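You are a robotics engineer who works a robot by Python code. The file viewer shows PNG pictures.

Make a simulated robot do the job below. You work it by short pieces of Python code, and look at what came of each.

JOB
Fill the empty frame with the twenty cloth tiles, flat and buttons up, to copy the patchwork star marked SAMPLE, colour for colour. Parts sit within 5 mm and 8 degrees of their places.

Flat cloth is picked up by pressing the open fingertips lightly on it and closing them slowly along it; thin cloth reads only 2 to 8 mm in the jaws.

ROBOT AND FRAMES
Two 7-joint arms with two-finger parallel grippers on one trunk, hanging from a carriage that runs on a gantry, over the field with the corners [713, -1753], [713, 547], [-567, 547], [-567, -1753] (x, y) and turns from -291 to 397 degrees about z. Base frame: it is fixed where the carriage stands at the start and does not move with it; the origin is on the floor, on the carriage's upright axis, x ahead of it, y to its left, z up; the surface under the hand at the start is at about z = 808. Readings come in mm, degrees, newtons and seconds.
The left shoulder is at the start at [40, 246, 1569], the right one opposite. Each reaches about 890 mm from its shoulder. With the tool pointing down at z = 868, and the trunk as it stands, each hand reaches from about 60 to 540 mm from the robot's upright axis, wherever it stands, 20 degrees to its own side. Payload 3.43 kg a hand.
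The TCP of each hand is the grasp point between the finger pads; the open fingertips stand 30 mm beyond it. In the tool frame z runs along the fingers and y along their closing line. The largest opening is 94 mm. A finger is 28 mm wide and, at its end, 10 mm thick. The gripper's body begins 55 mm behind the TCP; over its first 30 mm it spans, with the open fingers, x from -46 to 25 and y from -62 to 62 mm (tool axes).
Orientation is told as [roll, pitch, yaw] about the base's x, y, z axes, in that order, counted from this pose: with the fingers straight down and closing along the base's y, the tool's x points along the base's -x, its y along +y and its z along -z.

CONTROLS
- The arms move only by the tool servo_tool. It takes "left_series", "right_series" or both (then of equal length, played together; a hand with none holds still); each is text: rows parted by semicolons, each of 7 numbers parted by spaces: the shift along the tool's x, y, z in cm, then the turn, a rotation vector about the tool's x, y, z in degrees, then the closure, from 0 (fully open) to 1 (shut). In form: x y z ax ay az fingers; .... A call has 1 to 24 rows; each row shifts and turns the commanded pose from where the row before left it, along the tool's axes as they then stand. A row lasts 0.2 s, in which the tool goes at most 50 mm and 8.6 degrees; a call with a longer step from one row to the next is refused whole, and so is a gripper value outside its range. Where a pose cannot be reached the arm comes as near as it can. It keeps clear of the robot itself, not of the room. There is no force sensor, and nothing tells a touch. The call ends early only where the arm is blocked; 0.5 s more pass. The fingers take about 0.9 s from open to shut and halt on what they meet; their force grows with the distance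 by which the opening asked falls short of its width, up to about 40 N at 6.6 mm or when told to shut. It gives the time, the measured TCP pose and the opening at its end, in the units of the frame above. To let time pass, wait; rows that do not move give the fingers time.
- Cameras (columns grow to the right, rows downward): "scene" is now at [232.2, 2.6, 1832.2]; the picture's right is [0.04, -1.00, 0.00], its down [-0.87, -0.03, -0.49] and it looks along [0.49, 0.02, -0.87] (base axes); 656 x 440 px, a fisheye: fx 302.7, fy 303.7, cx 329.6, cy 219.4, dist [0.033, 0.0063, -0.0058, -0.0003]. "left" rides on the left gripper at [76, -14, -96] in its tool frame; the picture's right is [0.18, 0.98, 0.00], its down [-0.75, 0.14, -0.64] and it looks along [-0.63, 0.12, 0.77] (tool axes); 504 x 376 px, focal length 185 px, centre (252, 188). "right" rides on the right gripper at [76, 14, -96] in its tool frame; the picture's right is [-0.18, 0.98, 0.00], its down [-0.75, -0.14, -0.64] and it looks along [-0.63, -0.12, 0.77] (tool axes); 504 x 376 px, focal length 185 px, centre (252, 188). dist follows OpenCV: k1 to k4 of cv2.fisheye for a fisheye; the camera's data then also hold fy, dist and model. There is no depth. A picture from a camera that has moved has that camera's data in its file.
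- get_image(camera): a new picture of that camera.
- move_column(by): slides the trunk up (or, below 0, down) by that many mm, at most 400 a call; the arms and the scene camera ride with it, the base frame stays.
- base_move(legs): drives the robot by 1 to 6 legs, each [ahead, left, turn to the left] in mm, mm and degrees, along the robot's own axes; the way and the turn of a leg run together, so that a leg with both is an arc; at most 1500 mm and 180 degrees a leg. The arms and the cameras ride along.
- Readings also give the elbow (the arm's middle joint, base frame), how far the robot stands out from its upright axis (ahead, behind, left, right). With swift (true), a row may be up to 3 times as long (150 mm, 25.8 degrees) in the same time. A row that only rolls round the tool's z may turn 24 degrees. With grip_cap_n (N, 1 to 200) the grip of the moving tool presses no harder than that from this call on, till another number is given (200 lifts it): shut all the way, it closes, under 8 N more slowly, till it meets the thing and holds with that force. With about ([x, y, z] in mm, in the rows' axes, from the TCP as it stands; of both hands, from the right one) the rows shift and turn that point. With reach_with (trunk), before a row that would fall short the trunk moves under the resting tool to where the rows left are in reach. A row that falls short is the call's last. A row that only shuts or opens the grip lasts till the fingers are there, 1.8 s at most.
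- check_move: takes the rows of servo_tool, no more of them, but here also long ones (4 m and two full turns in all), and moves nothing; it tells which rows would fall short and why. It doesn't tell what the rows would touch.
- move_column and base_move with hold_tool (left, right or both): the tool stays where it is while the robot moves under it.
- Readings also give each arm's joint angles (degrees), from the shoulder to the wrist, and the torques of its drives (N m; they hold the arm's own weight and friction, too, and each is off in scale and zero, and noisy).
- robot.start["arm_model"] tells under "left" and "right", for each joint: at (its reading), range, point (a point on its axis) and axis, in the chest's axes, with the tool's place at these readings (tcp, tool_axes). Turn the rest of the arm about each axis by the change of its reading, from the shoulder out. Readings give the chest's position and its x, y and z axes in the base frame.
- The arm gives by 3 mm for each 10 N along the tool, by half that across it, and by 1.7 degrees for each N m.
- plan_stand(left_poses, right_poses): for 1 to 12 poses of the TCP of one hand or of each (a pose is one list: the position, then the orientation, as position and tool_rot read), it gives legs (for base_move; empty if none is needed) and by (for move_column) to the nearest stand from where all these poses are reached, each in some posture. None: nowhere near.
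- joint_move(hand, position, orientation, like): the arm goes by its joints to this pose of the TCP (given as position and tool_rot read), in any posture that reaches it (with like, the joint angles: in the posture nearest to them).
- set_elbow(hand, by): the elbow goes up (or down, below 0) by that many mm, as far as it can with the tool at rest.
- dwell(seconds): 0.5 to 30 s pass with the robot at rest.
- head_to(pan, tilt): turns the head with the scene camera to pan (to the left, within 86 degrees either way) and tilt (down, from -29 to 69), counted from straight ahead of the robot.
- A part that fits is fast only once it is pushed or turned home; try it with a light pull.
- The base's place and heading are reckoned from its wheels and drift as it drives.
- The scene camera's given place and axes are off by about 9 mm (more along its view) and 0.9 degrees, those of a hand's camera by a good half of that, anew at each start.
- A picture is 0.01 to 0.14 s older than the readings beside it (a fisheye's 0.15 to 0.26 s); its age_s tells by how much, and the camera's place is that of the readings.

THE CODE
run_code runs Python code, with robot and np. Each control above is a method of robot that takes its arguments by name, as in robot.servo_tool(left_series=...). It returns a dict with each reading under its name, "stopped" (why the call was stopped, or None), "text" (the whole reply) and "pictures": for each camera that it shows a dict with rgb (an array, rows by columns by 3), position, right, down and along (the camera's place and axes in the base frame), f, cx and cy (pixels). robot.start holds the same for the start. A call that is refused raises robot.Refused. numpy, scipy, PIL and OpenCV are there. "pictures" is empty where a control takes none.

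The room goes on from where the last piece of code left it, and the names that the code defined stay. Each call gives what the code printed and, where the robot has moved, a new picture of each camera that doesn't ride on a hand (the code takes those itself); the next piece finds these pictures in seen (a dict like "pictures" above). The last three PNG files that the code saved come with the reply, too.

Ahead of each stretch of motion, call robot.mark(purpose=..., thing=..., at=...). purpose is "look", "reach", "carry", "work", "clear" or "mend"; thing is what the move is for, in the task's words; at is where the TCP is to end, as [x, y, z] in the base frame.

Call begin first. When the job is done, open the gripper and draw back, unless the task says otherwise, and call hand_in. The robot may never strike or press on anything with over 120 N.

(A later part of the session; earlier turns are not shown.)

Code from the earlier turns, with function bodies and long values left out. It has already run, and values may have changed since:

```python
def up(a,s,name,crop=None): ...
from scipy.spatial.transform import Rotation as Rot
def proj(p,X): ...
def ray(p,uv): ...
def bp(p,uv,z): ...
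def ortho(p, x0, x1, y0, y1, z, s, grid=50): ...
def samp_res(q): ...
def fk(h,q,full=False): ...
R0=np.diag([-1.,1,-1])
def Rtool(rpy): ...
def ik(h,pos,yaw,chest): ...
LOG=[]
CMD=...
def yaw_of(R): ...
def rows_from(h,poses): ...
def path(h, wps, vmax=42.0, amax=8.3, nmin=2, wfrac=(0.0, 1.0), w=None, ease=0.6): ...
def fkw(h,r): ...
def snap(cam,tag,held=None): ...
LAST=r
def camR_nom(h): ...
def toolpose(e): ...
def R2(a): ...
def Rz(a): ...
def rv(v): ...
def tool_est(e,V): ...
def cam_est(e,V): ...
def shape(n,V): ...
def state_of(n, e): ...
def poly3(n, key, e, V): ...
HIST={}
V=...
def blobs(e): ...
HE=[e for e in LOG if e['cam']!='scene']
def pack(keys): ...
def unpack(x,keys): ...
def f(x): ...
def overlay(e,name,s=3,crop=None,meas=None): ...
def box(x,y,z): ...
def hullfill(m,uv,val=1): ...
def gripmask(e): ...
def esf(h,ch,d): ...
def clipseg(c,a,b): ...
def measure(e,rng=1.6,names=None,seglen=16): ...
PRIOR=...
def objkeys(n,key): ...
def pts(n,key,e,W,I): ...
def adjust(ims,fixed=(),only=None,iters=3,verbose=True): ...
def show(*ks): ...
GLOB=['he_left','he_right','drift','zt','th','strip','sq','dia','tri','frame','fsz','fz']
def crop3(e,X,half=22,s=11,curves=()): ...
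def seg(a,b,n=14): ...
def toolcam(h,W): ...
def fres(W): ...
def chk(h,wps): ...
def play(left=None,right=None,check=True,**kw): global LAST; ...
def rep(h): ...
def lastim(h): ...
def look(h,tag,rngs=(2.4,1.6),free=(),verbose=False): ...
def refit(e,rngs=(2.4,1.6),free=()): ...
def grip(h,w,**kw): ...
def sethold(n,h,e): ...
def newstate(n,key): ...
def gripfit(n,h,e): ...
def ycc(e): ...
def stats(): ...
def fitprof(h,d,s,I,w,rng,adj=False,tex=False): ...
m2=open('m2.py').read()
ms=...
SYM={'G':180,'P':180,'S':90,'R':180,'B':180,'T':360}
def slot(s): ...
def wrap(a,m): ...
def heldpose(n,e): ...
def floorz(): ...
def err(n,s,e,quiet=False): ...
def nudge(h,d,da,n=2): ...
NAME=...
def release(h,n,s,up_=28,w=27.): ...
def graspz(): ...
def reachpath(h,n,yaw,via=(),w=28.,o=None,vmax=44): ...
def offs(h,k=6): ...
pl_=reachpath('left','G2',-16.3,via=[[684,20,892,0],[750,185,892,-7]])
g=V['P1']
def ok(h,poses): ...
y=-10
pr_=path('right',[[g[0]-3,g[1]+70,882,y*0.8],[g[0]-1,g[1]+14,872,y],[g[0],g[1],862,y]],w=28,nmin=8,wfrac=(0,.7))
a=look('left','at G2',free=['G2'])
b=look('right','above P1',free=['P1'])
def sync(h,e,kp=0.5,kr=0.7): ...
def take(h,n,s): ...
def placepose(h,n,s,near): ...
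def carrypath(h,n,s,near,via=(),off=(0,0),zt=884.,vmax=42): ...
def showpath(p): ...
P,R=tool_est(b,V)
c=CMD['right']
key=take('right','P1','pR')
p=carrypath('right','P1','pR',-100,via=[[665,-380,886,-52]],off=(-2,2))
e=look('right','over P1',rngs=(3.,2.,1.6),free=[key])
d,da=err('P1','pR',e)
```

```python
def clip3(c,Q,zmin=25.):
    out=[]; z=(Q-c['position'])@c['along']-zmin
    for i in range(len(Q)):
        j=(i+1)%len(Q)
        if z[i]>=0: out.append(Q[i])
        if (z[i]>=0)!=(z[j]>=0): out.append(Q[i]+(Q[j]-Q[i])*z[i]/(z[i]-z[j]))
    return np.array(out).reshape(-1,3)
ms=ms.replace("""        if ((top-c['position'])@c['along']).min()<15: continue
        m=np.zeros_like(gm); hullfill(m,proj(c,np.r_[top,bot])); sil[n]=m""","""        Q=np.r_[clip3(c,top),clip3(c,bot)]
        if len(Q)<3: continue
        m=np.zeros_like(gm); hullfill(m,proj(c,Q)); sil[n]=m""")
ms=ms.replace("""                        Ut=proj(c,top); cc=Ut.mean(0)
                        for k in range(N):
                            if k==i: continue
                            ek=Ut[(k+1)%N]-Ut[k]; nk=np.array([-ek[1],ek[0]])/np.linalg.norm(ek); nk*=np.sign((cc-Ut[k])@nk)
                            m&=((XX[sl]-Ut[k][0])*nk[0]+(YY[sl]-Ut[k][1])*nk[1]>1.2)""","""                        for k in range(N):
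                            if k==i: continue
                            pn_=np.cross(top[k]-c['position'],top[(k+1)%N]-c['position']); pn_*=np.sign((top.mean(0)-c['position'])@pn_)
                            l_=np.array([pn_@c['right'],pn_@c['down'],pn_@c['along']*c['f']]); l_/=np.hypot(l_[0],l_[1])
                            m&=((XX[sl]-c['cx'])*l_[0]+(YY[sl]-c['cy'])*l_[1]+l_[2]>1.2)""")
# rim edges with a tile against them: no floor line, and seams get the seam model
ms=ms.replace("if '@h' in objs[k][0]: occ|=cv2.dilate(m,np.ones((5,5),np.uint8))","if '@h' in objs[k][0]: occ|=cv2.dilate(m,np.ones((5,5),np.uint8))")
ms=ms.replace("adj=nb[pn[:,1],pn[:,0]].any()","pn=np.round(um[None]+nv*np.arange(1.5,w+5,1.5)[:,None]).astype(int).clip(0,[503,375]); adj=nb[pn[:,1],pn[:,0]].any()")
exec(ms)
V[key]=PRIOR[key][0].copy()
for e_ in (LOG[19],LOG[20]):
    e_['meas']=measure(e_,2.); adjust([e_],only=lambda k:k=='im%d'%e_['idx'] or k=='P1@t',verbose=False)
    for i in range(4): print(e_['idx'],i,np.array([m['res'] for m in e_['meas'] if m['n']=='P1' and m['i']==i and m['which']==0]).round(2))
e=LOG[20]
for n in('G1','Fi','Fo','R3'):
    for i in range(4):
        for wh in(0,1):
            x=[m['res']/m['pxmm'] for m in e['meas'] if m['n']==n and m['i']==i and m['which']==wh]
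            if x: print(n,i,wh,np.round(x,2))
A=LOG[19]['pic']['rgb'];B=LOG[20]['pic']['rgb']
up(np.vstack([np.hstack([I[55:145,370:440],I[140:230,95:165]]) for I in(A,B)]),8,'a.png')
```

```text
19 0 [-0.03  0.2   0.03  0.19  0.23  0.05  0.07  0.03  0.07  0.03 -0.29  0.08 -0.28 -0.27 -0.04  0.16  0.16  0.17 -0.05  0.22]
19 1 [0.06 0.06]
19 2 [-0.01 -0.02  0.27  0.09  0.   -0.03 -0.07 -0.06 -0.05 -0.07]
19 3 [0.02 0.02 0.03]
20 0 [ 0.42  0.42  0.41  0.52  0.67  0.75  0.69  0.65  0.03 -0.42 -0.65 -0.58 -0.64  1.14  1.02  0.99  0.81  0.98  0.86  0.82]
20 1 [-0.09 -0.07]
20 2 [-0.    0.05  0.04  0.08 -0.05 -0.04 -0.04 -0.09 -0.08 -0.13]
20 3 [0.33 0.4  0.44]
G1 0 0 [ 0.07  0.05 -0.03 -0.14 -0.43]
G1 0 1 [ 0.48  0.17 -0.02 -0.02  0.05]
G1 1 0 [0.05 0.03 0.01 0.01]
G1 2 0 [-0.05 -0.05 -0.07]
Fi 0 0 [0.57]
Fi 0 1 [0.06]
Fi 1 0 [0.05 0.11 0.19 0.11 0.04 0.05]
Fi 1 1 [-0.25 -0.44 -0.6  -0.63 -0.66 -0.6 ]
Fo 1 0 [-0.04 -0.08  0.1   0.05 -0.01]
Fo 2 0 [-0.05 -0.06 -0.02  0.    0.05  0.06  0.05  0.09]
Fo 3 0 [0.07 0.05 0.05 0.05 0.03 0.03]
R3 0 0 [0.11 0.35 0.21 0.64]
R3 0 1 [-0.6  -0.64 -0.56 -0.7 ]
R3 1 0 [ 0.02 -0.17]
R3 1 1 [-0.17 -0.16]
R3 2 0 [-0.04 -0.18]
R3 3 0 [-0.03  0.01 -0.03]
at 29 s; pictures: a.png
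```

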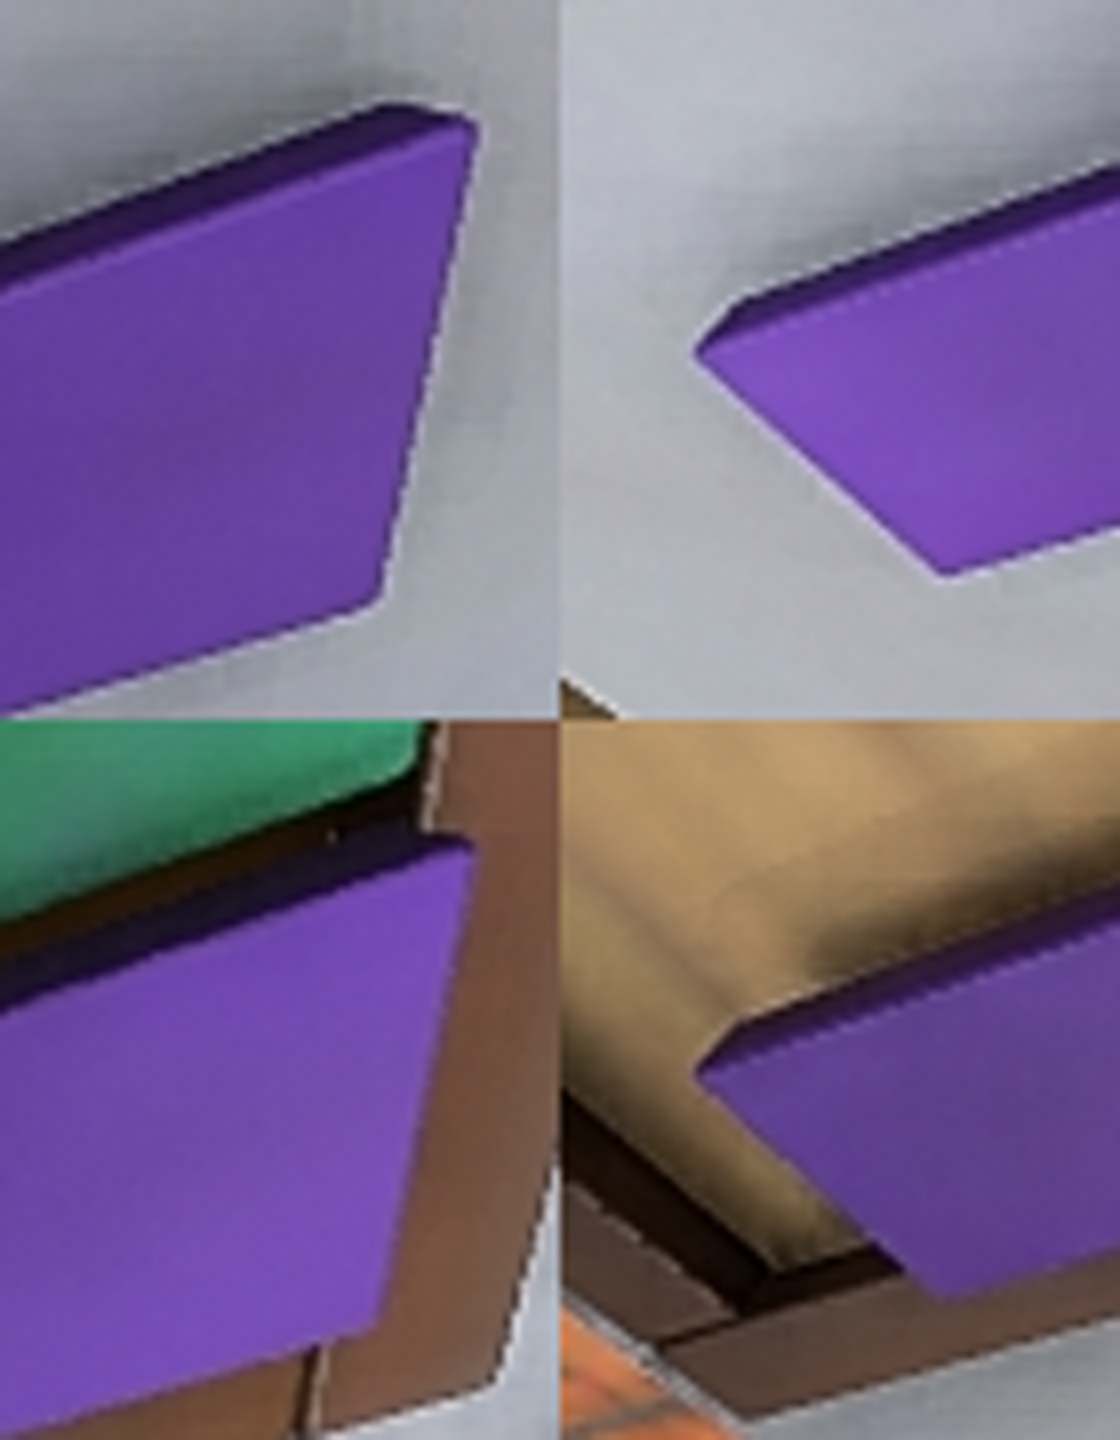

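```python
ms=ms.replace("wmode=='both' and not held and not adj","wmode=='both' and not adj").replace("pxmm=pxmm,w=w,adj=adj)","pxmm=pxmm,w=w,adj=adj,facing=facing)")
exec(ms)
ad=m2[m2.index('def adjust('):m2.index('SD={}')]
ad=ad.replace("""                H[np.ix_(cols,cols)]+=J.T@(J*wt[:,None]); g[cols]+=J.T@(wt*r)
""","""                Wm=np.diag(wt); grp=I[0]*2+I[2]
                for gi in np.unique(grp):
                    sel=grp==gi; m0=ms[int(np.argmax(sel))]
                    sb=max(0.12,(0.45 if (m0.get('facing',m0['w']>0) and m0['which']==0) else 0.2 if m0['which']==1 or m0['adj'] else 0.12)*m0['pxmm'])
                    u=wt*sel; Wm-=np.outer(u,u)/(1/sb**2+u.sum())
                H[np.ix_(cols,cols)]+=J.T@Wm@J; g[cols]+=J.T@Wm@r
""").replace("wt=1/sig**2/(1+(r/sig/2.)**2)","wt=1/sig**2/(1+(r/np.hypot(sig,.15)/2.)**2)")
exec(ad)
def inhand(n,h,e):
    P,R=tool_est(e,V); M=R@R0; st=V[n+'@t']
    o=M.T@(np.r_[st[:2],V['zt'][0]+V['th'][0]]-P); T=M.T@Rz(st[2]); yw=np.degrees(np.arctan2(T[1,0],T[0,0]))
    tl=Rot.from_matrix(T@Rz(yw).T).as_rotvec(degrees=True)
    key=n+'@h'+h[0]; V[key]=np.array([o[0],o[1],yw,o[2],tl[0],tl[1]]); PRIOR[key]=(V[key].copy(),[.4,.4,.5,.15,.15,.25]); return key
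def take(h,n,s):
    t=slot(s); robot.mark(purpose='carry',thing=NAME[n[0]],at=[*t[:2].round(1).tolist(),round(floorz()+39.6,1)])
    grip(h,0.,grip_cap_n=25)
    w=LAST[h+'_gripper_width']; assert 12<w<16.5,w
    e=snap(h,'grip '+n); V['im%d'%e['idx']]=np.zeros(6); HE.append(e)
    P,R=tool_est(e,V); k2=n+'@t'; V[k2]=V[n].copy(); yv=R[:2,1]; V[k2][:2]+=yv*((P[:2]-V[n][:2])@yv); HIST[n]=[(e['idx'],k2)]
    refit(e,(2.4,1.6),free=[k2])
    key=inhand(n,h,e); newstate(n,key); print('  shift on closing',(V[k2]-V[n]).round(2),'in hand',V[key].round(2),'n',sum(m['n']==n for m in e['meas']))
    sync(h,e); return key
inhand('G1','left',LOG[11]); inhand('P1','right',LOG[19])
for e_ in HE: e_['meas']=measure(e_,1.6)
adjust(HE,iters=3); inhand('G1','left',LOG[11]); inhand('P1','right',LOG[19]); adjust(HE,iters=2)
show(*GLOB,key,'G1@f'); print(slot('gF'))
e=LOG[20]; d,da=err('P1','pR',e)
def lower(h,n,s,e,off=(0,0),dz=0.,vmax=5.):
    d,da=err(n,s,e,True); c=CMD[h]; y=yaw_of(c['R'])+da; q=c['p']+d+[*off,dz]
    z0=c['p'][2]; rim=q[2]-dz+8.
    # the sideways correction is made above the rim, the rest goes straight down
    Rt=Rz(da)@c['R']; zs=[max(rim+2.,z0-1.5)]+list(np.linspace(rim+2.,q[2],4)[1:])
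    play(**{h:[(np.r_[q[:2],z],Rt,0.) for z in zs]},check=False)
lower('right','P1','pR',e,off=(-1.5,1.1),dz=1.2)
e=look('right','low P1',free=[key]); d,da=err('P1','pR',e)
overlay(e,'r.png',meas=e['meas'])
```

```text
n 1839 median |res| px 0.107 last step 0.021
n 1839 median |res| px 0.108 last step 0.022
he_left [ 1.12 -2.87  2.79  0.45 -0.23  0.04 -0.08] +- [0.27 0.19 0.19 0.03 0.04 0.04 0.2 ]
he_right [-1.07  2.89  4.17 -0.16 -0.42  0.33  0.12] +- [0.28 0.19 0.21 0.04 0.05 0.05 0.19]
drift [-0.2  -0.86  0.05] +- [0.52 0.73 0.06]
zt [800.96] +- [0.19]
th [8.04] +- [0.03]
strip [236.47  38.5 ] +- [0.12 0.03]
sq [56.5] +- [0.03]
dia [103.36  42.77] +- [0.09 0.05]
tri [78.53 39.22] +- [0.14 0.08]
frame [ 553.01 -103.09   -0.04] +- [0.23 0.21 0.04]
fsz [279.05 313.85] +- [0.18 0.2 ]
fz [ 7.83 16.14] +- [0.07 0.07]
P1@hr [ -0.6   -0.4   99.65 -31.23   0.12   0.15] +- [0.23 0.23 0.07 0.13 0.09 0.21]
G1@f [672.8  -82.18  89.95] +- [0.24 0.21 0.05]
[672.77498508 -82.56293186  89.96347517]
  to go [  3.05  -1.16 -11.54] turn -0.32 corners above floor [12.6 10.8 10.5 12.3]
  right t 30.1 cmd [ 572.9 -221.7  850.3] -99.9 meas-cmd [-3.1 -1.  -2.5] rot [0.2, 0.2, -99.9] w 14.3 q [-16   8 -26 111  -4 -93 130] cz 1379.2
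  pic 21 low P1 n 114 res 0.19 im [ 0.22 -0.07 -0.07  0.05  0.02  0.04] est-cmd [-2.83 -1.23 -1.61] rot [ 0.21 -0.2   0.03]
  to go [ 3.36 -0.79 -0.67] turn 0.19 corners above floor [1.2 0.3 0.1 1. ]
at 30 s; pictures: scene, r.png
```

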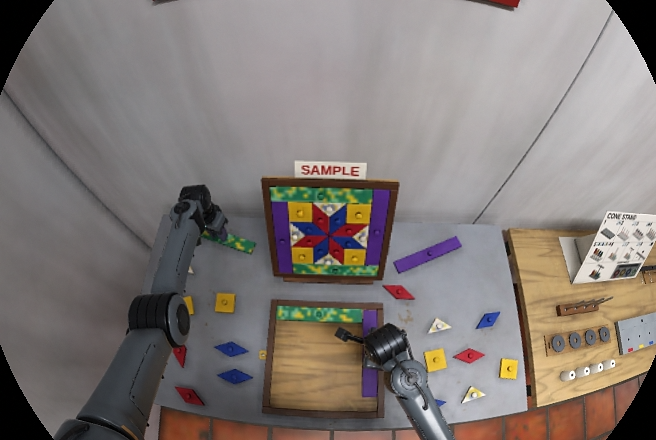

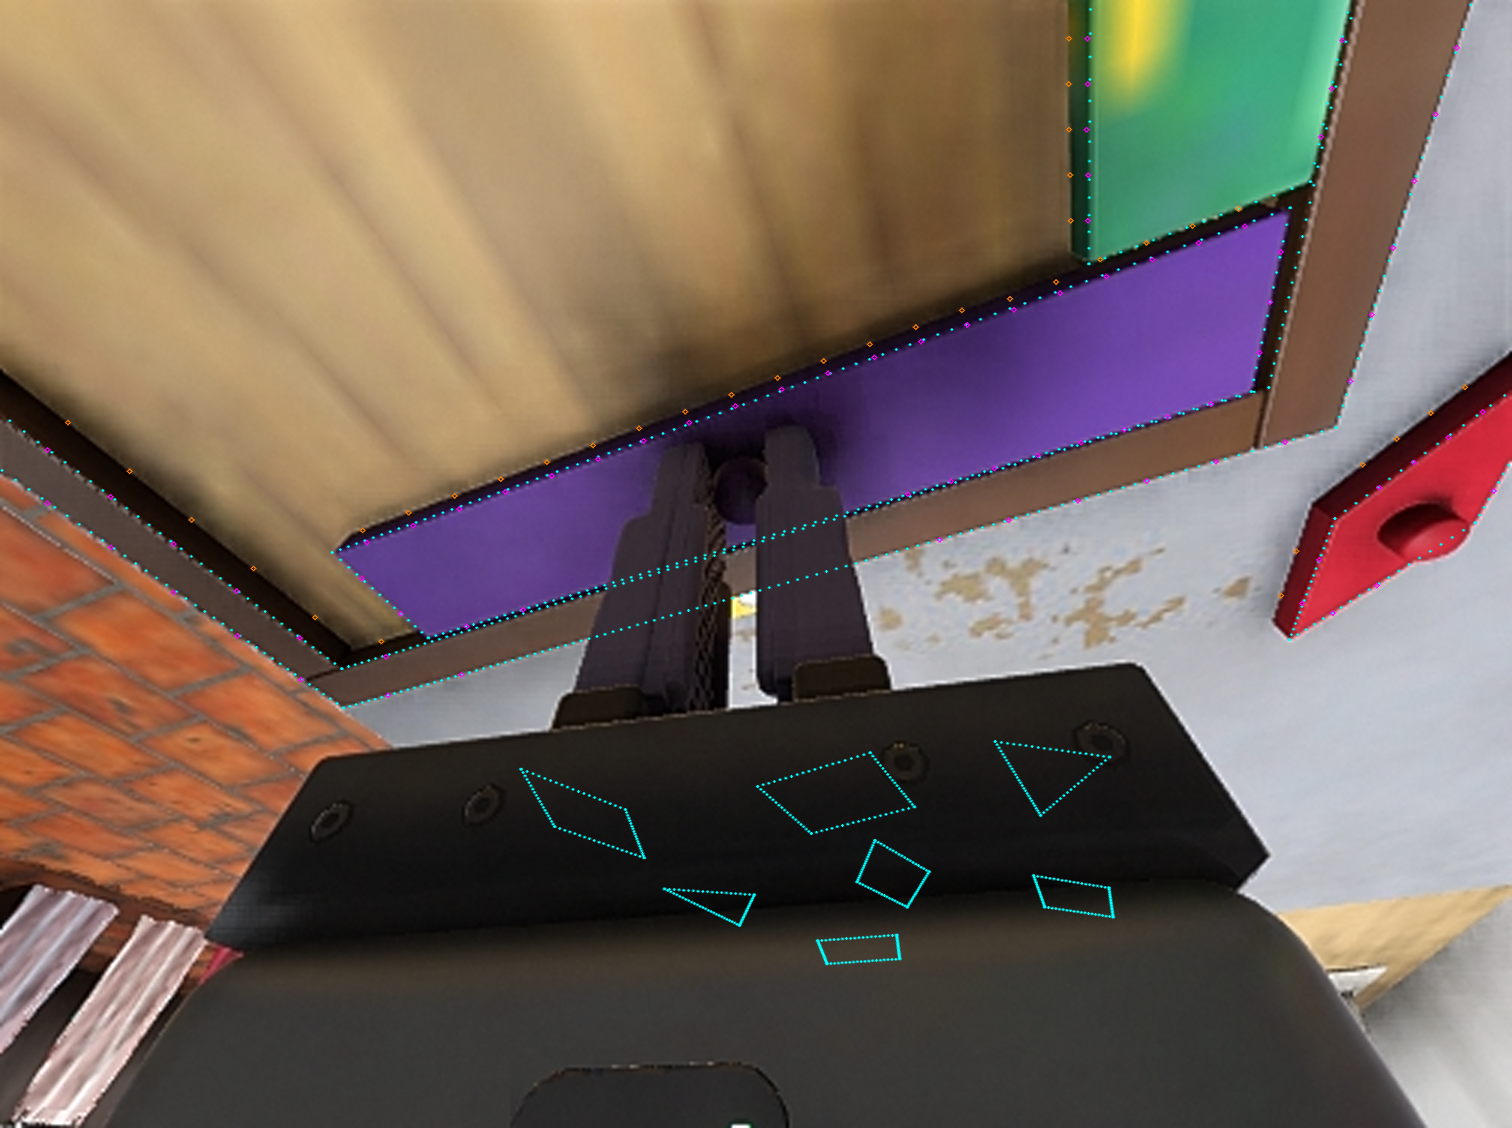

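```python
def jac(h,r):
    q=np.array(r[h+'_joint angles']); P,R,pts_=fk(h,q,True); C=np.array(r['chest axes']).T; J=[]
    for i in range(7):
        q2=q.copy(); q2[i]+=0.01; P2,R2_=fk(h,q2); J.append(np.r_[C@(P2-P),C@Rot.from_matrix(R2_@R.T).as_rotvec(degrees=True)]/0.01)
    return np.array(J).T
for h in('left','right'):
    for e_ in HE:
        if e_['cam']!=h or e_['idx']<8: continue
        r=e_['r']; P,R=tool_est(e_,V); Pf=fk(h,r[h+'_joint angles'])[0]; Pf=Rz(-0.49)@Pf+[275,-112.2,1379]
        print(e_['idx'],e_['tag'].ljust(9),'cmd',e_['cmd']['p'].round(1),'est-cmd',(P-e_['cmd']['p']).round(1),'est-fk',(P-Pf).round(1),r[h+'_joint angles'],r[h+'_joint torques'][:4],r['chest position'])
print(jac('right',LOG[21]['r']).round(1)); print(LAST['text'])
```

```text
8 hover G1  cmd [762. 158. 895.] est-cmd [ 1.7 -0.8  1.1] est-fk [ 0.6 -0.8  0.3] [9.3, 1.2, 2.1, 91.3, 4.5, -100.6, -2.0] [13.74, 0.19, -0.12, 9.05] [274.6, -112.2, 1378.7]
10 at G1     cmd [762.6 154.8 840.2] est-cmd [ 1.3 -0.8  1.9] est-fk [ 0.  -0.4  0.3] [9.3, 0.5, 2.2, 82.8, 4.7, -92.2, -1.7] [13.41, -0.2, -0.3, 9.6] [274.6, -112.2, 1378.7]
11 grip G1   cmd [762.6 154.8 840.2] est-cmd [ 1.4 -0.8  1.6] est-fk [-0.2 -0.5  0. ] [9.3, 0.5, 2.2, 82.8, 4.7, -92.1, -1.7] [13.78, 0.64, -0.44, 9.31] [274.6, -112.2, 1378.7]
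12 over G1   cmd [668. -84. 861.] est-cmd [ 0.6 -1.7  0. ] est-fk [-0.1 -0.1  0.1] [3.6, -1.1, -34.1, 92.6, 9.2, -96.3, 25.8] [9.94, -6.96, 0.02, 9.85] [274.5, -112.2, 1378.7]
13 low G1    cmd [669.9 -82.2 850.4] est-cmd [ 1.2 -0.4 -0.1] est-fk [-0.9 -0.4 -0.2] [3.6, -1.3, -33.3, 90.8, 9.0, -94.5, 25.2] [9.88, -6.91, -0.06, 9.24] [274.6, -112.2, 1378.7]
14 set G1    cmd [671.  -81.3 849.5] est-cmd [ 0.9 -0.3  0.2] est-fk [-0.6 -0.7  0.2] [3.5, -1.4, -32.9, 90.7, 8.9, -94.4, 24.9] [10.8, -6.28, -0.45, 9.1] [274.5, -112.3, 1378.7]
15 set G1 b  cmd [671.  -81.3 849.5] est-cmd [ 0.9 -0.3  0.2] est-fk [-0.6 -0.7  0.2] [3.5, -1.4, -32.9, 90.7, 8.9, -94.4, 24.9] [10.8, -6.28, -0.45, 9.1] [274.5, -112.3, 1378.7]
16 left G1   cmd [671.  -81.3 877.5] est-cmd [ 0.9 -0.5  1.9] est-fk [-0.1 -0.1  0.3] [4.0, -0.9, -33.6, 95.2, 9.1, -99.1, 25.4] [10.31, -6.94, 0.35, 9.13] [274.6, -112.2, 1378.7]
17 at G2     cmd [899.3 245.9 839.7] est-cmd [1.8 1.5 0.5] est-fk [-0.5 -0.5  0.2] [42.8, 8.7, 7.8, 31.3, -4.6, -74.9, -22.7] [21.02, 3.41, -0.36, 7.78] [274.5, -112.2, 1378.7]
9 hover P1  cmd [ 740. -507.  895.] est-cmd [ -6.5 129.2  17.6] est-fk [-0.6 -0.1  0.5] [9.5, -8.8, 18.7, 95.7, -44.5, -106.4, 26.0] [12.92, -0.57, -1.71, 8.14] [274.6, -112.2, 1378.7]
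18 above P1  cmd [ 746.4 -507.3  862. ] est-cmd [1.2 1.1 0.4] est-fk [-1.1 -0.1  0.2] [13.9, 3.4, 26.9, 79.8, -40.8, -95.2, 22.7] [14.81, 4.55, 0.2, 8.43] [274.5, -112.2, 1378.7]
19 grip P1   cmd [ 746.3 -506.6  840.6] est-cmd [ 0.9 -0.4 -0.4] est-fk [ 0.5 -1.6  0.7] [12.6, 5.3, 24.2, 76.9, -39.0, -90.5, 24.2] [12.09, 4.25, 0.69, 7.83] [275.0, -112.3, 1378.6]
20 over P1   cmd [ 571.4 -221.6  860.7] est-cmd [-0.8 -0.9 -1.1] est-fk [-0.  -0.9  0.8] [-15.9, 7.4, -25.8, 112.8, -4.4, -94.9, 130.1] [4.44, -3.31, 0.78, 9.39] [274.8, -112.1, 1379.2]
21 low P1    cmd [ 572.9 -221.7  850.3] est-cmd [-2.8 -1.2 -1.6] est-fk [-0.3 -0.9  1.1] [-15.8, 7.5, -25.9, 111.0, -4.0, -93.3, 130.3] [4.8, -2.93, 0.62, 9.21] [274.8, -112.1, 1379.2]
[[ 9.3 -0.7  3.5  3.1  0.6  2.9  0. ]
 [-0.1 -7.7 -6.8  1.5 -1.   1.7 -0. ]
 [ 4.5 -2.3 -0.1  6.3 -0.   0.   0. ]
 [-0.  -1.  -0.3  0.4  0.1  0.5  0. ]
 [-1.   0.  -0.1 -0.9  0.  -0.9  0. ]
 [-0.   0.3 -1.  -0.  -1.  -0.  -1. ]]
time_s: 30.1
left_position: [900.9, 247.6, 840.5]
left_tool_rot: [0.0, 0.0, -16.3]
left_gripper_width: 26.9
left_joint angles: [42.6, 8.7, 7.6, 31.6, -4.6, -74.8, -22.7]
left_joint torques: [20.08, 3.11, -0.03, 7.61, 0.08, -0.19, -0.02]
left_elbow: [567.3, 184.5, 1154.3]
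right_position: [569.8, -222.7, 847.8]
right_tool_rot: [0.2, 0.2, -99.9]
right_gripper_width: 14.3
right_joint angles: [-15.8, 7.5, -25.9, 111.0, -4.0, -93.3, 130.3]
right_joint torques: [4.8, -2.93, 0.62, 9.21, 0.12, 0.38, 0.06]
right_elbow: [245.0, -388.1, 1048.9]
right joints allow a turn about the tool's z of: [90.0, -350.0]
trunk travel left (down, up): [-532.0, 249.0]
robot x, y, heading: [277.7, -115.1, -0.4]
stands out: [672.0, 94.0, 418.0, 343.0]
chest position: [274.8, -112.1, 1379.2]
chest axes: [[1.0, -0.0086, 0.0003], [0.0086, 1.0, 0.0001], [-0.0003, -0.0001, 1.0]]
head pan, tilt: [2.1, 60.5]
at 30 s; pictures: none, as the robot has not moved
```

```python
def nudge(h,d,da,n=2):
    c=CMD[h]; return play(**{h:[(c['p']+d*k/n,Rz(da*k/n)@c['R'],0.) for k in range(1,n+1)]},check=False)
nudge('right',d+[-0.3,0.1,0.2],da,2)
e=look('right','set P1',free=[key]); d,da=err('P1','pR',e); print(LAST['right_joint angles'])
```

```text
right t 31.0 cmd [ 576.  -222.4  849.9] -99.71 meas-cmd [-1.6 -0.3 -1.5] rot [0.3, 0.3, -99.9] w 14.3 q [-16   7 -26 111  -4 -93 130] cz 1379.2
  pic 22 set P1 n 116 res 0.22 im [-0.03 -0.69 -0.17  0.05  0.08  0.07] est-cmd [-2.43 -1.02 -1.34] rot [ 0.27 -0.22 -0.08]
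  to go [-0.31 -0.55 -0.74] turn -0.04 corners above floor [ 1.6  0.1 -0.1  1.4]
[-15.5, 7.2, -25.6, 110.7, -4.0, -93.3, 129.9]
at 31 s; pictures: scene
```

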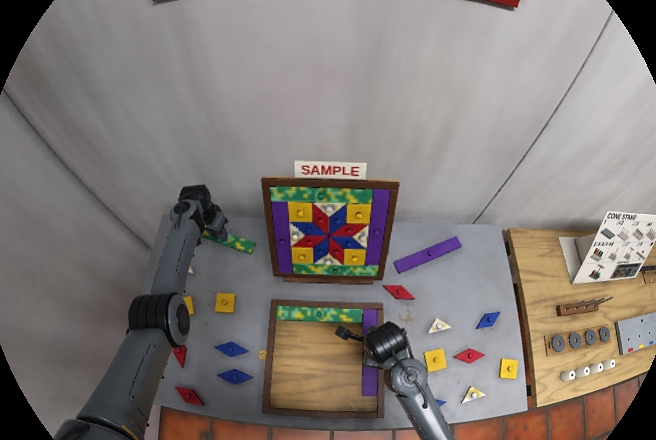

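```python
def offs(h): return np.zeros(3)
def sample_clear(X):
    # distance of points from the sample stand (a wedge) and from the back wall
    X=np.atleast_2d(X); front=np.maximum(760,776+(X[:,2]-826)*0.486); front=np.where(X[:,2]<830,760,front)
    dx=(front-X[:,0])*0.9; dy=np.maximum(X[:,1]-58,-264-X[:,1]); dz=X[:,2]-1150
    d=np.linalg.norm(np.clip(np.c_[dx,dy,dz],0,None),axis=1)
    return min(d.min(),(974-X[:,0]).min())
HAND=np.r_[box([-15,15],[-30,30],[30,0]),box([-46,0,25],[-62,0,62],[-55,-85]),box([-55,0,55],[-55,0,55],[-130,-240]),box([60,100],[-35,35],[-80,-125])]
def sweep(h,p,n=None):
    m=1e9
    for P,R,w in p:
        X=HAND@R.T+P
        if n:
            s=V[n+'@h'+h[0]]; q=shape(n,V); q=np.concatenate([np.linspace(q[i],q[(i+1)%len(q)],8) for i in range(len(q))])
            X=np.r_[X,(np.c_[q@R2(s[2]).T+s[:2],np.full(len(q),s[3]-8)])@(R@R0).T+P]
        m=min(m,sample_clear(X))
    return round(m,1)
e=release('right','P1','pR'); sync('right',e); overlay(e,'r.png',meas=e['meas'])
p=reachpath('right','P2',10,via=[[690,-345,886,-55],[790,-405,884,-12]]); showpath(p); print(ok('right',p),sweep('right',p))
```

```text
right t 32.6 cmd [ 576.  -222.4  877.9] -99.71 meas-cmd [-1.2 -2.3 -1.7] rot [0.3, 0.2, -99.8] w 27.6 q [-16   7 -25 115  -4 -98 129] cz 1379.2
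  pic 23 left P1 n 101 res 0.16 im [-0.06  0.15 -0.87  0.04  0.06  0.03] est-cmd [-1.34 -2.41 -1.68] rot [ 0.22 -0.27 -0.13]
  moved on release [-0.39 -0.05 -0.22] off its aim [-0.07  0.5 ] -0.17 n 42
[[ 580.1 -229.6  877.6  -98.    27.1]
 [ 587.9 -239.3  878.5  -95.1   27.2]
 [ 598.5 -252.1  879.7  -91.1   27.2]
 [ 611.3 -267.3  881.1  -86.2   27.3]
 [ 626.1 -284.2  882.6  -80.5   27.4]
 [ 642.5 -301.8  884.   -74.1   27.5]
 [ 660.  -319.3  885.2  -67.1   27.5]
 [ 678.4 -335.8  885.9  -59.7   27.6]
 [ 697.2 -350.5  886.   -52.    27.7]
 [ 716.  -364.9  885.9  -43.9   27.8]
 [ 734.4 -378.4  885.6  -35.6   27.8]
 [ 752.7 -390.2  885.2  -27.4   27.9]
 [ 770.9 -399.2  884.7  -19.6   28. ]
 [ 789.  -404.8  884.   -12.4   28. ]
 [ 807.7 -407.8  883.    -4.7   28. ]
 [ 826.  -409.9  881.1    2.8   28. ]
 [ 841.8 -411.4  878.3    8.1   28. ]
 [ 853.9 -412.7  874.7   10.    28. ]
 [ 863.7 -413.9  864.5   10.    28. ]
 [ 866.2 -414.2  853.4   10.    28. ]
 [ 866.2 -414.2  845.5   10.    28. ]
 [ 866.2 -414.2  840.6   10.    28. ]]
every row is in reach 44.1
at 33 s; pictures: scene, r.png
```

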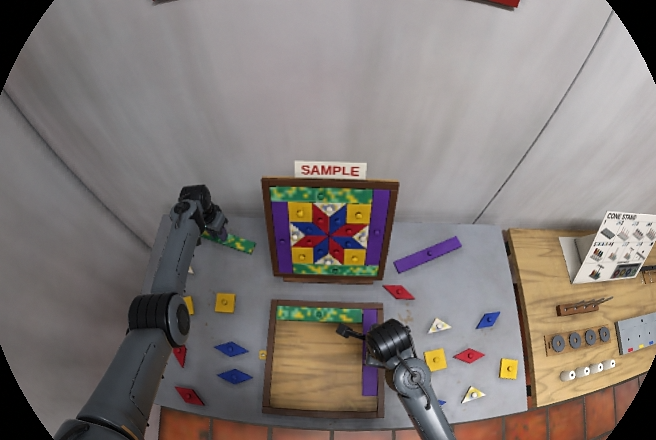

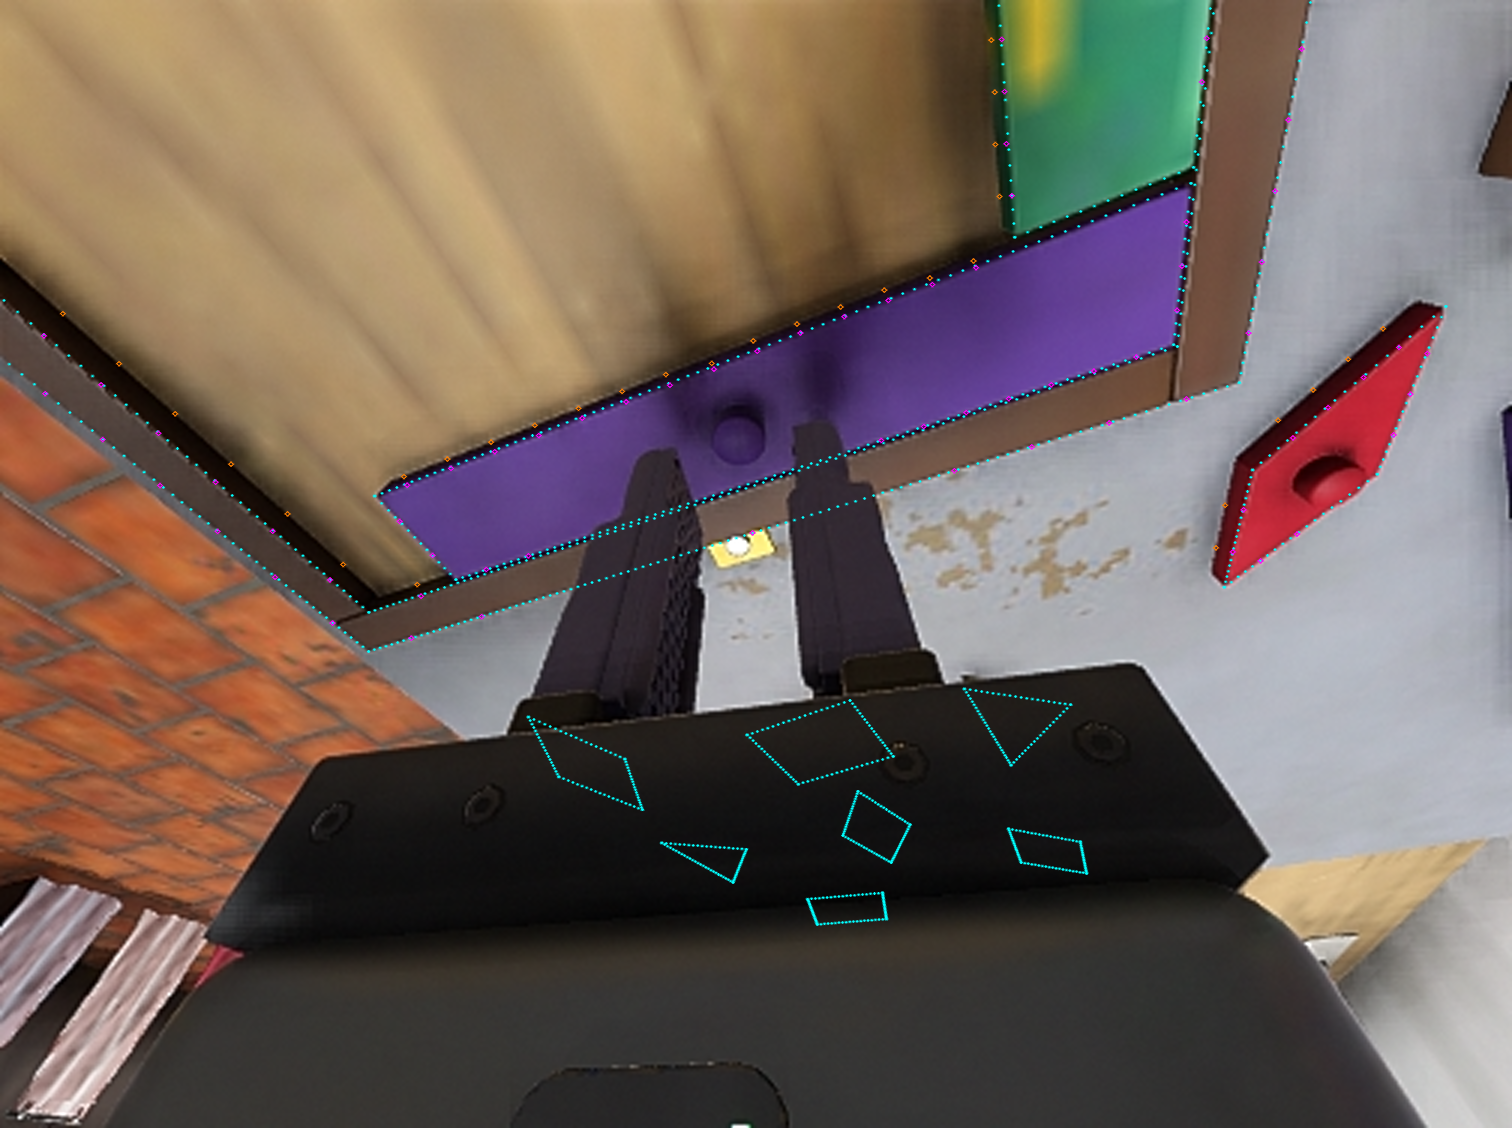

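```python
def graspz(): return V['zt'][0]+8+32.0
def reach(h,n,yaw,via=(),p=None):
    p=p or reachpath(h,n,yaw,via); assert sweep(h,p)>15,sweep(h,p)
    robot.mark(purpose='reach',thing=NAME[n[0]],at=[*V[n][:2].round(1).tolist(),round(graspz(),1)])
    play(**{h:p}); e=look(h,'at '+n,rngs=(3.,2.,1.6),free=[n]); P,R=tool_est(e,V)
    print('  hand off the button',((R@R0).T@(P-np.r_[V[n][:2],graspz()])).round(1),'tile',V[n].round(1),'n',sum(m['n']==n for m in e['meas'])); return e
b=reach('right','P2',10,via=[[690,-345,886,-55],[790,-405,884,-12]]); overlay(b,'r.png',meas=b['meas'])
key=take('left','G2','gN')
p=carrypath('left','G2','gN',0,via=[[720,215,886,-10],[560,70,886,-4]],off=(2,1.5)); showpath(p); print(ok('left',p),sweep('left',p,'G2'))
```

```text
right t 37.4 cmd [ 866.2 -414.2  841. ] 10.0 meas-cmd [-0.7  1.7  0.3] rot [-0.2, 0.0, 10.1] w 27.6 q [ 35   9   0  46 -38 -78  22] cz 1379.0
  pic 24 at P2 n 53 res 0.06 im [-0.   -0.    0.3  -0.01 -0.01 -0.  ] est-cmd [-0.95  1.2   1.46] rot [-0.16 -0.05  0.17]
  hand off the button [-0.8  1.2  1.5] tile [ 866.3 -414.   -67.3] n 53
  left t 38.5 cmd [900.3 246.5 839.8] -16.12 meas-cmd [0.4 1.2 0.9] rot [0.0, -0.1, -16.3] w 14.3 q [ 42   9   8  32  -5 -75 -23] cz 1379.0
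  pic 25 grip G2 n 55 res 0.29 im [ 0.    0.   -0.68 -0.    0.   -0.  ] est-cmd [0.94 1.   0.43] rot [ 0.04 -0.24 -0.21]
  shift on closing [1.25 1.59 0.07] in hand [  0.11  -0.53  90.03 -31.22  -0.     0.09] n 55
[[ 900.6  247.   845.8  -16.3    0. ]
 [ 899.7  246.8  853.5  -16.3    0. ]
 [ 896.6  246.3  863.8  -15.6    0. ]
 [ 887.7  244.7  874.7  -13.6    0. ]
 [ 874.1  242.5  878.2  -12.7    0. ]
 [ 851.9  239.4  880.8  -12.     0. ]
 [ 821.8  235.2  883.1  -11.5    0. ]
 [ 786.3  229.7  884.7  -11.1    0. ]
 [ 749.4  222.6  885.7  -10.6    0. ]
 [ 716.3  213.8  886.    -9.9    0. ]
 [ 686.   198.6  886.    -8.9    0. ]
 [ 656.   175.8  886.    -7.6    0. ]
 [ 626.9  147.7  886.    -6.3    0. ]
 [ 599.3  116.9  886.    -5.1    0. ]
 [ 573.6   86.3  886.    -4.3    0. ]
 [ 549.9   57.5  886.    -3.9    0. ]
 [ 527.3   26.2  885.8   -3.7    0. ]
 [ 506.2   -6.2  885.4   -3.6    0. ]
 [ 487.4  -36.8  884.9   -3.6    0. ]
 [ 471.3  -63.5  884.1   -3.5    0. ]
 [ 458.3  -85.2  883.2   -3.3    0. ]
 [ 448.4 -101.2  882.2   -3.1    0. ]
 [ 440.6 -113.1  878.7   -1.6    0. ]
 [ 436.4 -119.7  872.6   -0.1    0. ]
 [ 435.4 -121.2  866.3   -0.1    0. ]
 [ 435.1 -121.6  860.5   -0.1    0. ]]
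left hand would fall short: row 12, 13, 14, 15, 16, 17, 18, 19, 20, 21, 22, 23, 24 (row 12: the arm would meet the robot's body; short by 31.0 mm and 1.0 degrees; another posture of the arm reaches the last pose; with reach_with the robot looks for a place from which the rows are in reach) 5.2
at 39 s; pictures: scene, r.png
```

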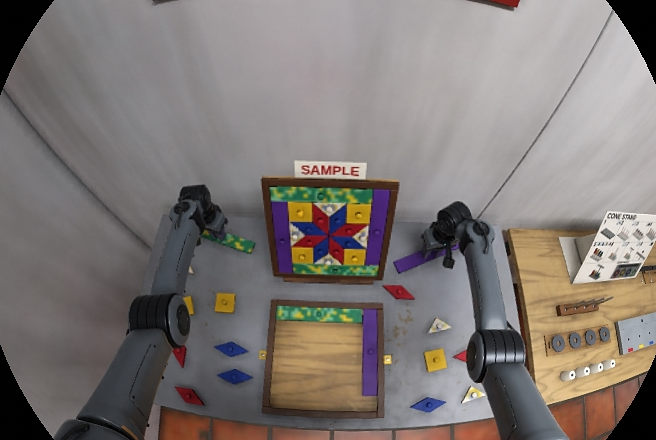

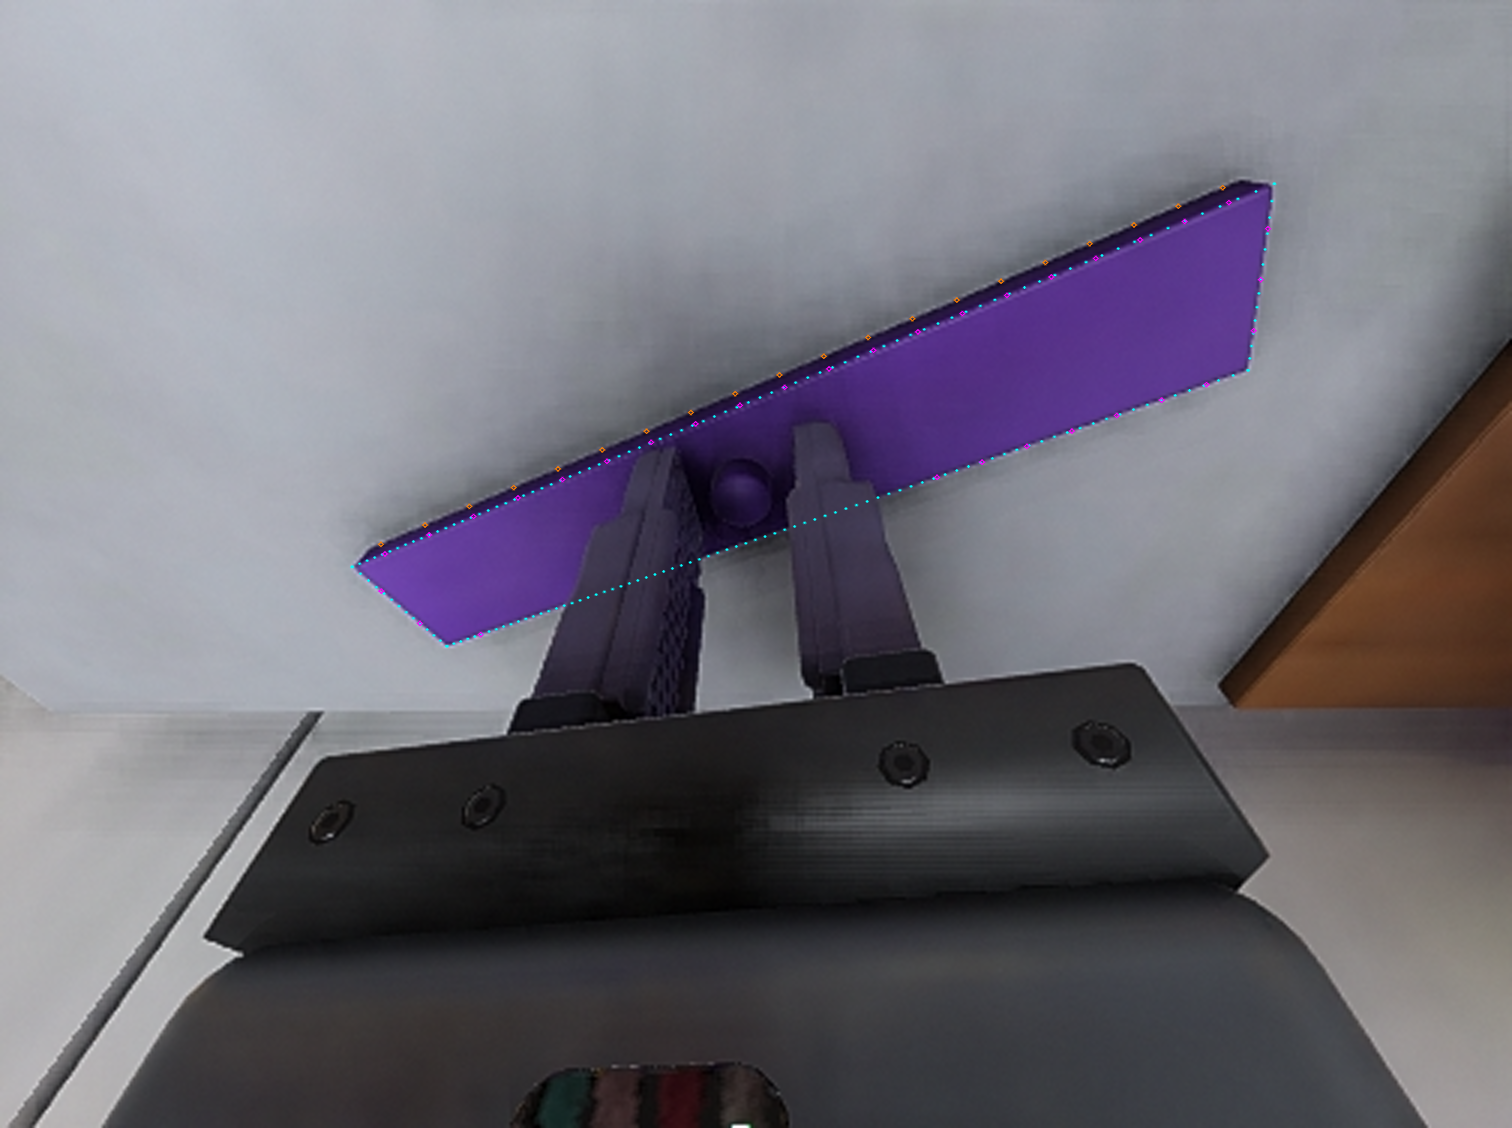

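```python
p=carrypath('left','G2','gN',0,via=[[760,222,884,6],[600,100,884,10]],off=(2,1.5),vmax=47); showpath(p); t=ok('left',p); print(t,sweep('left',p[4:],'G2'))
if t=='every row is in reach' and len(p)<=24:
    play(left=p); e=look('left','over G2',rngs=(3.,2.,1.6),free=[key]); show(key); d,da=err('G2','gN',e); overlay(e,'l.png',meas=e['meas'])
```

```text
[[ 900.5  247.   846.3  -16.3    0. ]
 [ 899.5  246.8  854.8  -16.3    0. ]
 [ 895.1  246.   866.6  -15.4    0. ]
 [ 884.5  244.1  876.1  -13.2    0. ]
 [ 867.   241.4  879.    -9.7    0. ]
 [ 839.9  237.5  881.4   -4.6    0. ]
 [ 806.2  232.1  883.1    1.     0. ]
 [ 771.   224.9  883.9    5.3    0. ]
 [ 738.9  214.1  884.     6.9    0. ]
 [ 706.5  195.3  884.     8.     0. ]
 [ 673.9  170.3  884.     9.     0. ]
 [ 642.1  141.5  884.     9.6    0. ]
 [ 611.8  111.8  884.    10.     0. ]
 [ 583.2   82.2  884.     9.7    0. ]
 [ 555.    47.8  883.9    7.8    0. ]
 [ 528.    11.6  883.8    5.1    0. ]
 [ 503.6  -23.3  883.5    2.1    0. ]
 [ 482.7  -54.2  883.1   -0.4    0. ]
 [ 465.6  -79.4  882.7   -2.2    0. ]
 [ 452.5  -98.1  882.2   -3.     0. ]
 [ 442.8 -111.3  880.    -2.2    0. ]
 [ 436.8 -119.3  873.4   -0.2    0. ]
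 [ 435.5 -121.1  866.7   -0.1    0. ]
 [ 435.1 -121.6  860.5   -0.1    0. ]]
every row is in reach 42.1
  left t 43.8 cmd [ 435.1 -121.6  860.5] -0.07 meas-cmd [-1.1  0.6 -1.4] rot [-0.1, -0.1, -0.2] w 14.3 q [ -7  18 -66 114   5 -95  62] cz 1379.0
  pic 26 over G2 n 125 res 0.23 im [ 0.82 -0.7  -0.13 -0.    0.08  0.09] est-cmd [-0.2  -0.37 -0.62] rot [-0.06  0.03 -0.07]
G2@hl [  0.04  -0.47  90.09 -31.12  -0.02  -0.02] +- [0.13 0.22 0.06 0.1  0.11 0.22]
  to go [ -1.72  -1.14 -11.94] turn 0.01 corners above floor [11.8 12.1 12.1 11.8]
at 44 s; pictures: scene, l.png
```

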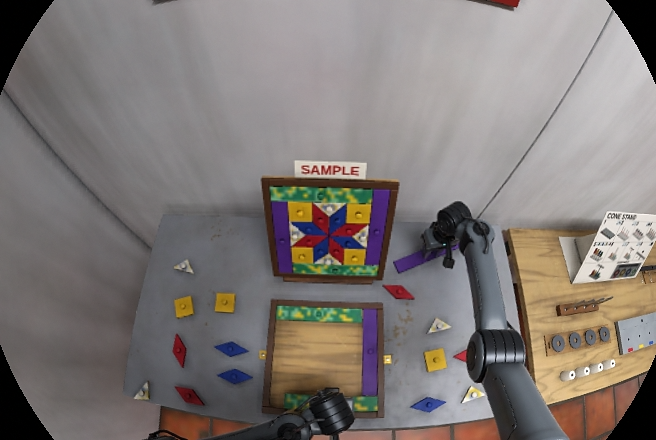

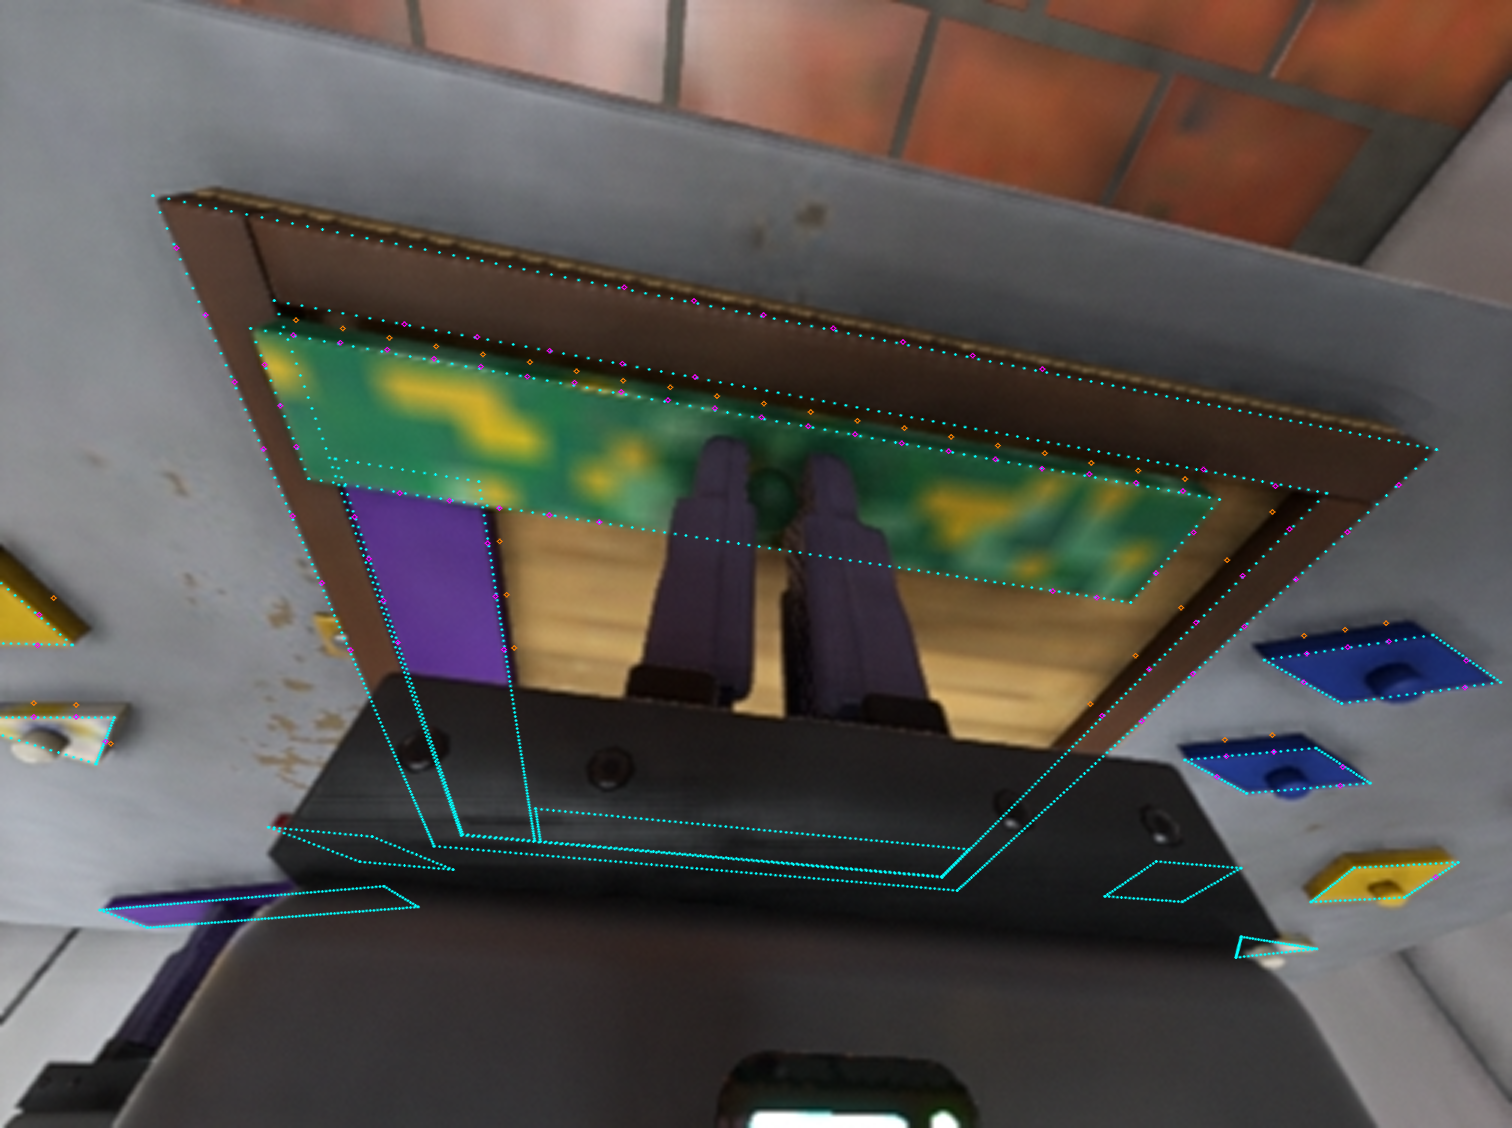

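```python
adjust(HE,iters=2); inhand('G2','left',LOG[25]); refit(e,(1.6,),free=[key]); d,da=err('G2','gN',e); show('frame','fsz','P1@f','G1@f')
lower('left','G2','gN',e,off=(1.2,1.6),dz=1.0)
e=look('left','low G2',free=[key]); d,da=err('G2','gN',e); print(LAST['left_joint angles'])
overlay(e,'l.png',meas=e['meas'])
```

```text
n 2403 median |res| px 0.119 last step 0.232
  pic 26 over G2 n 129 res 0.2 im [ 0.76 -0.54 -0.03 -0.01  0.05  0.08] est-cmd [-0.25 -0.21 -0.52] rot [-0.07  0.   -0.07]
  to go [ -1.77  -1.1  -12.08] turn 0.0 corners above floor [11.9 12.3 12.3 11.9]
frame [ 553.03 -102.96   -0.07] +- [0.17 0.17 0.03]
fsz [279.06 313.76] +- [0.16 0.18]
P1@f [ 573.47 -222.41   -0.21] +- [0.21 0.2  0.05]
G1@f [672.91 -82.13  89.93] +- [0.18 0.19 0.04]
  left t 44.9 cmd [ 434.6 -121.1  849.4] -0.07 meas-cmd [-0.1  0.5 -0.9] rot [-0.1, -0.1, -0.2] w 14.3 q [ -8  18 -65 112   5 -93  62] cz 1379.0
  pic 27 low G2 n 123 res 0.25 im [ 0.47  0.09 -0.42  0.03  0.03 -0.03] est-cmd [ 0.16 -0.15 -1.06] rot [-0.12 -0.07 -0.17]
  to go [-2.04 -1.55 -0.46] turn 0.16 corners above floor [0.1 0.8 0.8 0.1]
[-7.6, 17.6, -65.3, 112.4, 5.0, -93.1, 61.8]
at 45 s; pictures: scene, l.png
```

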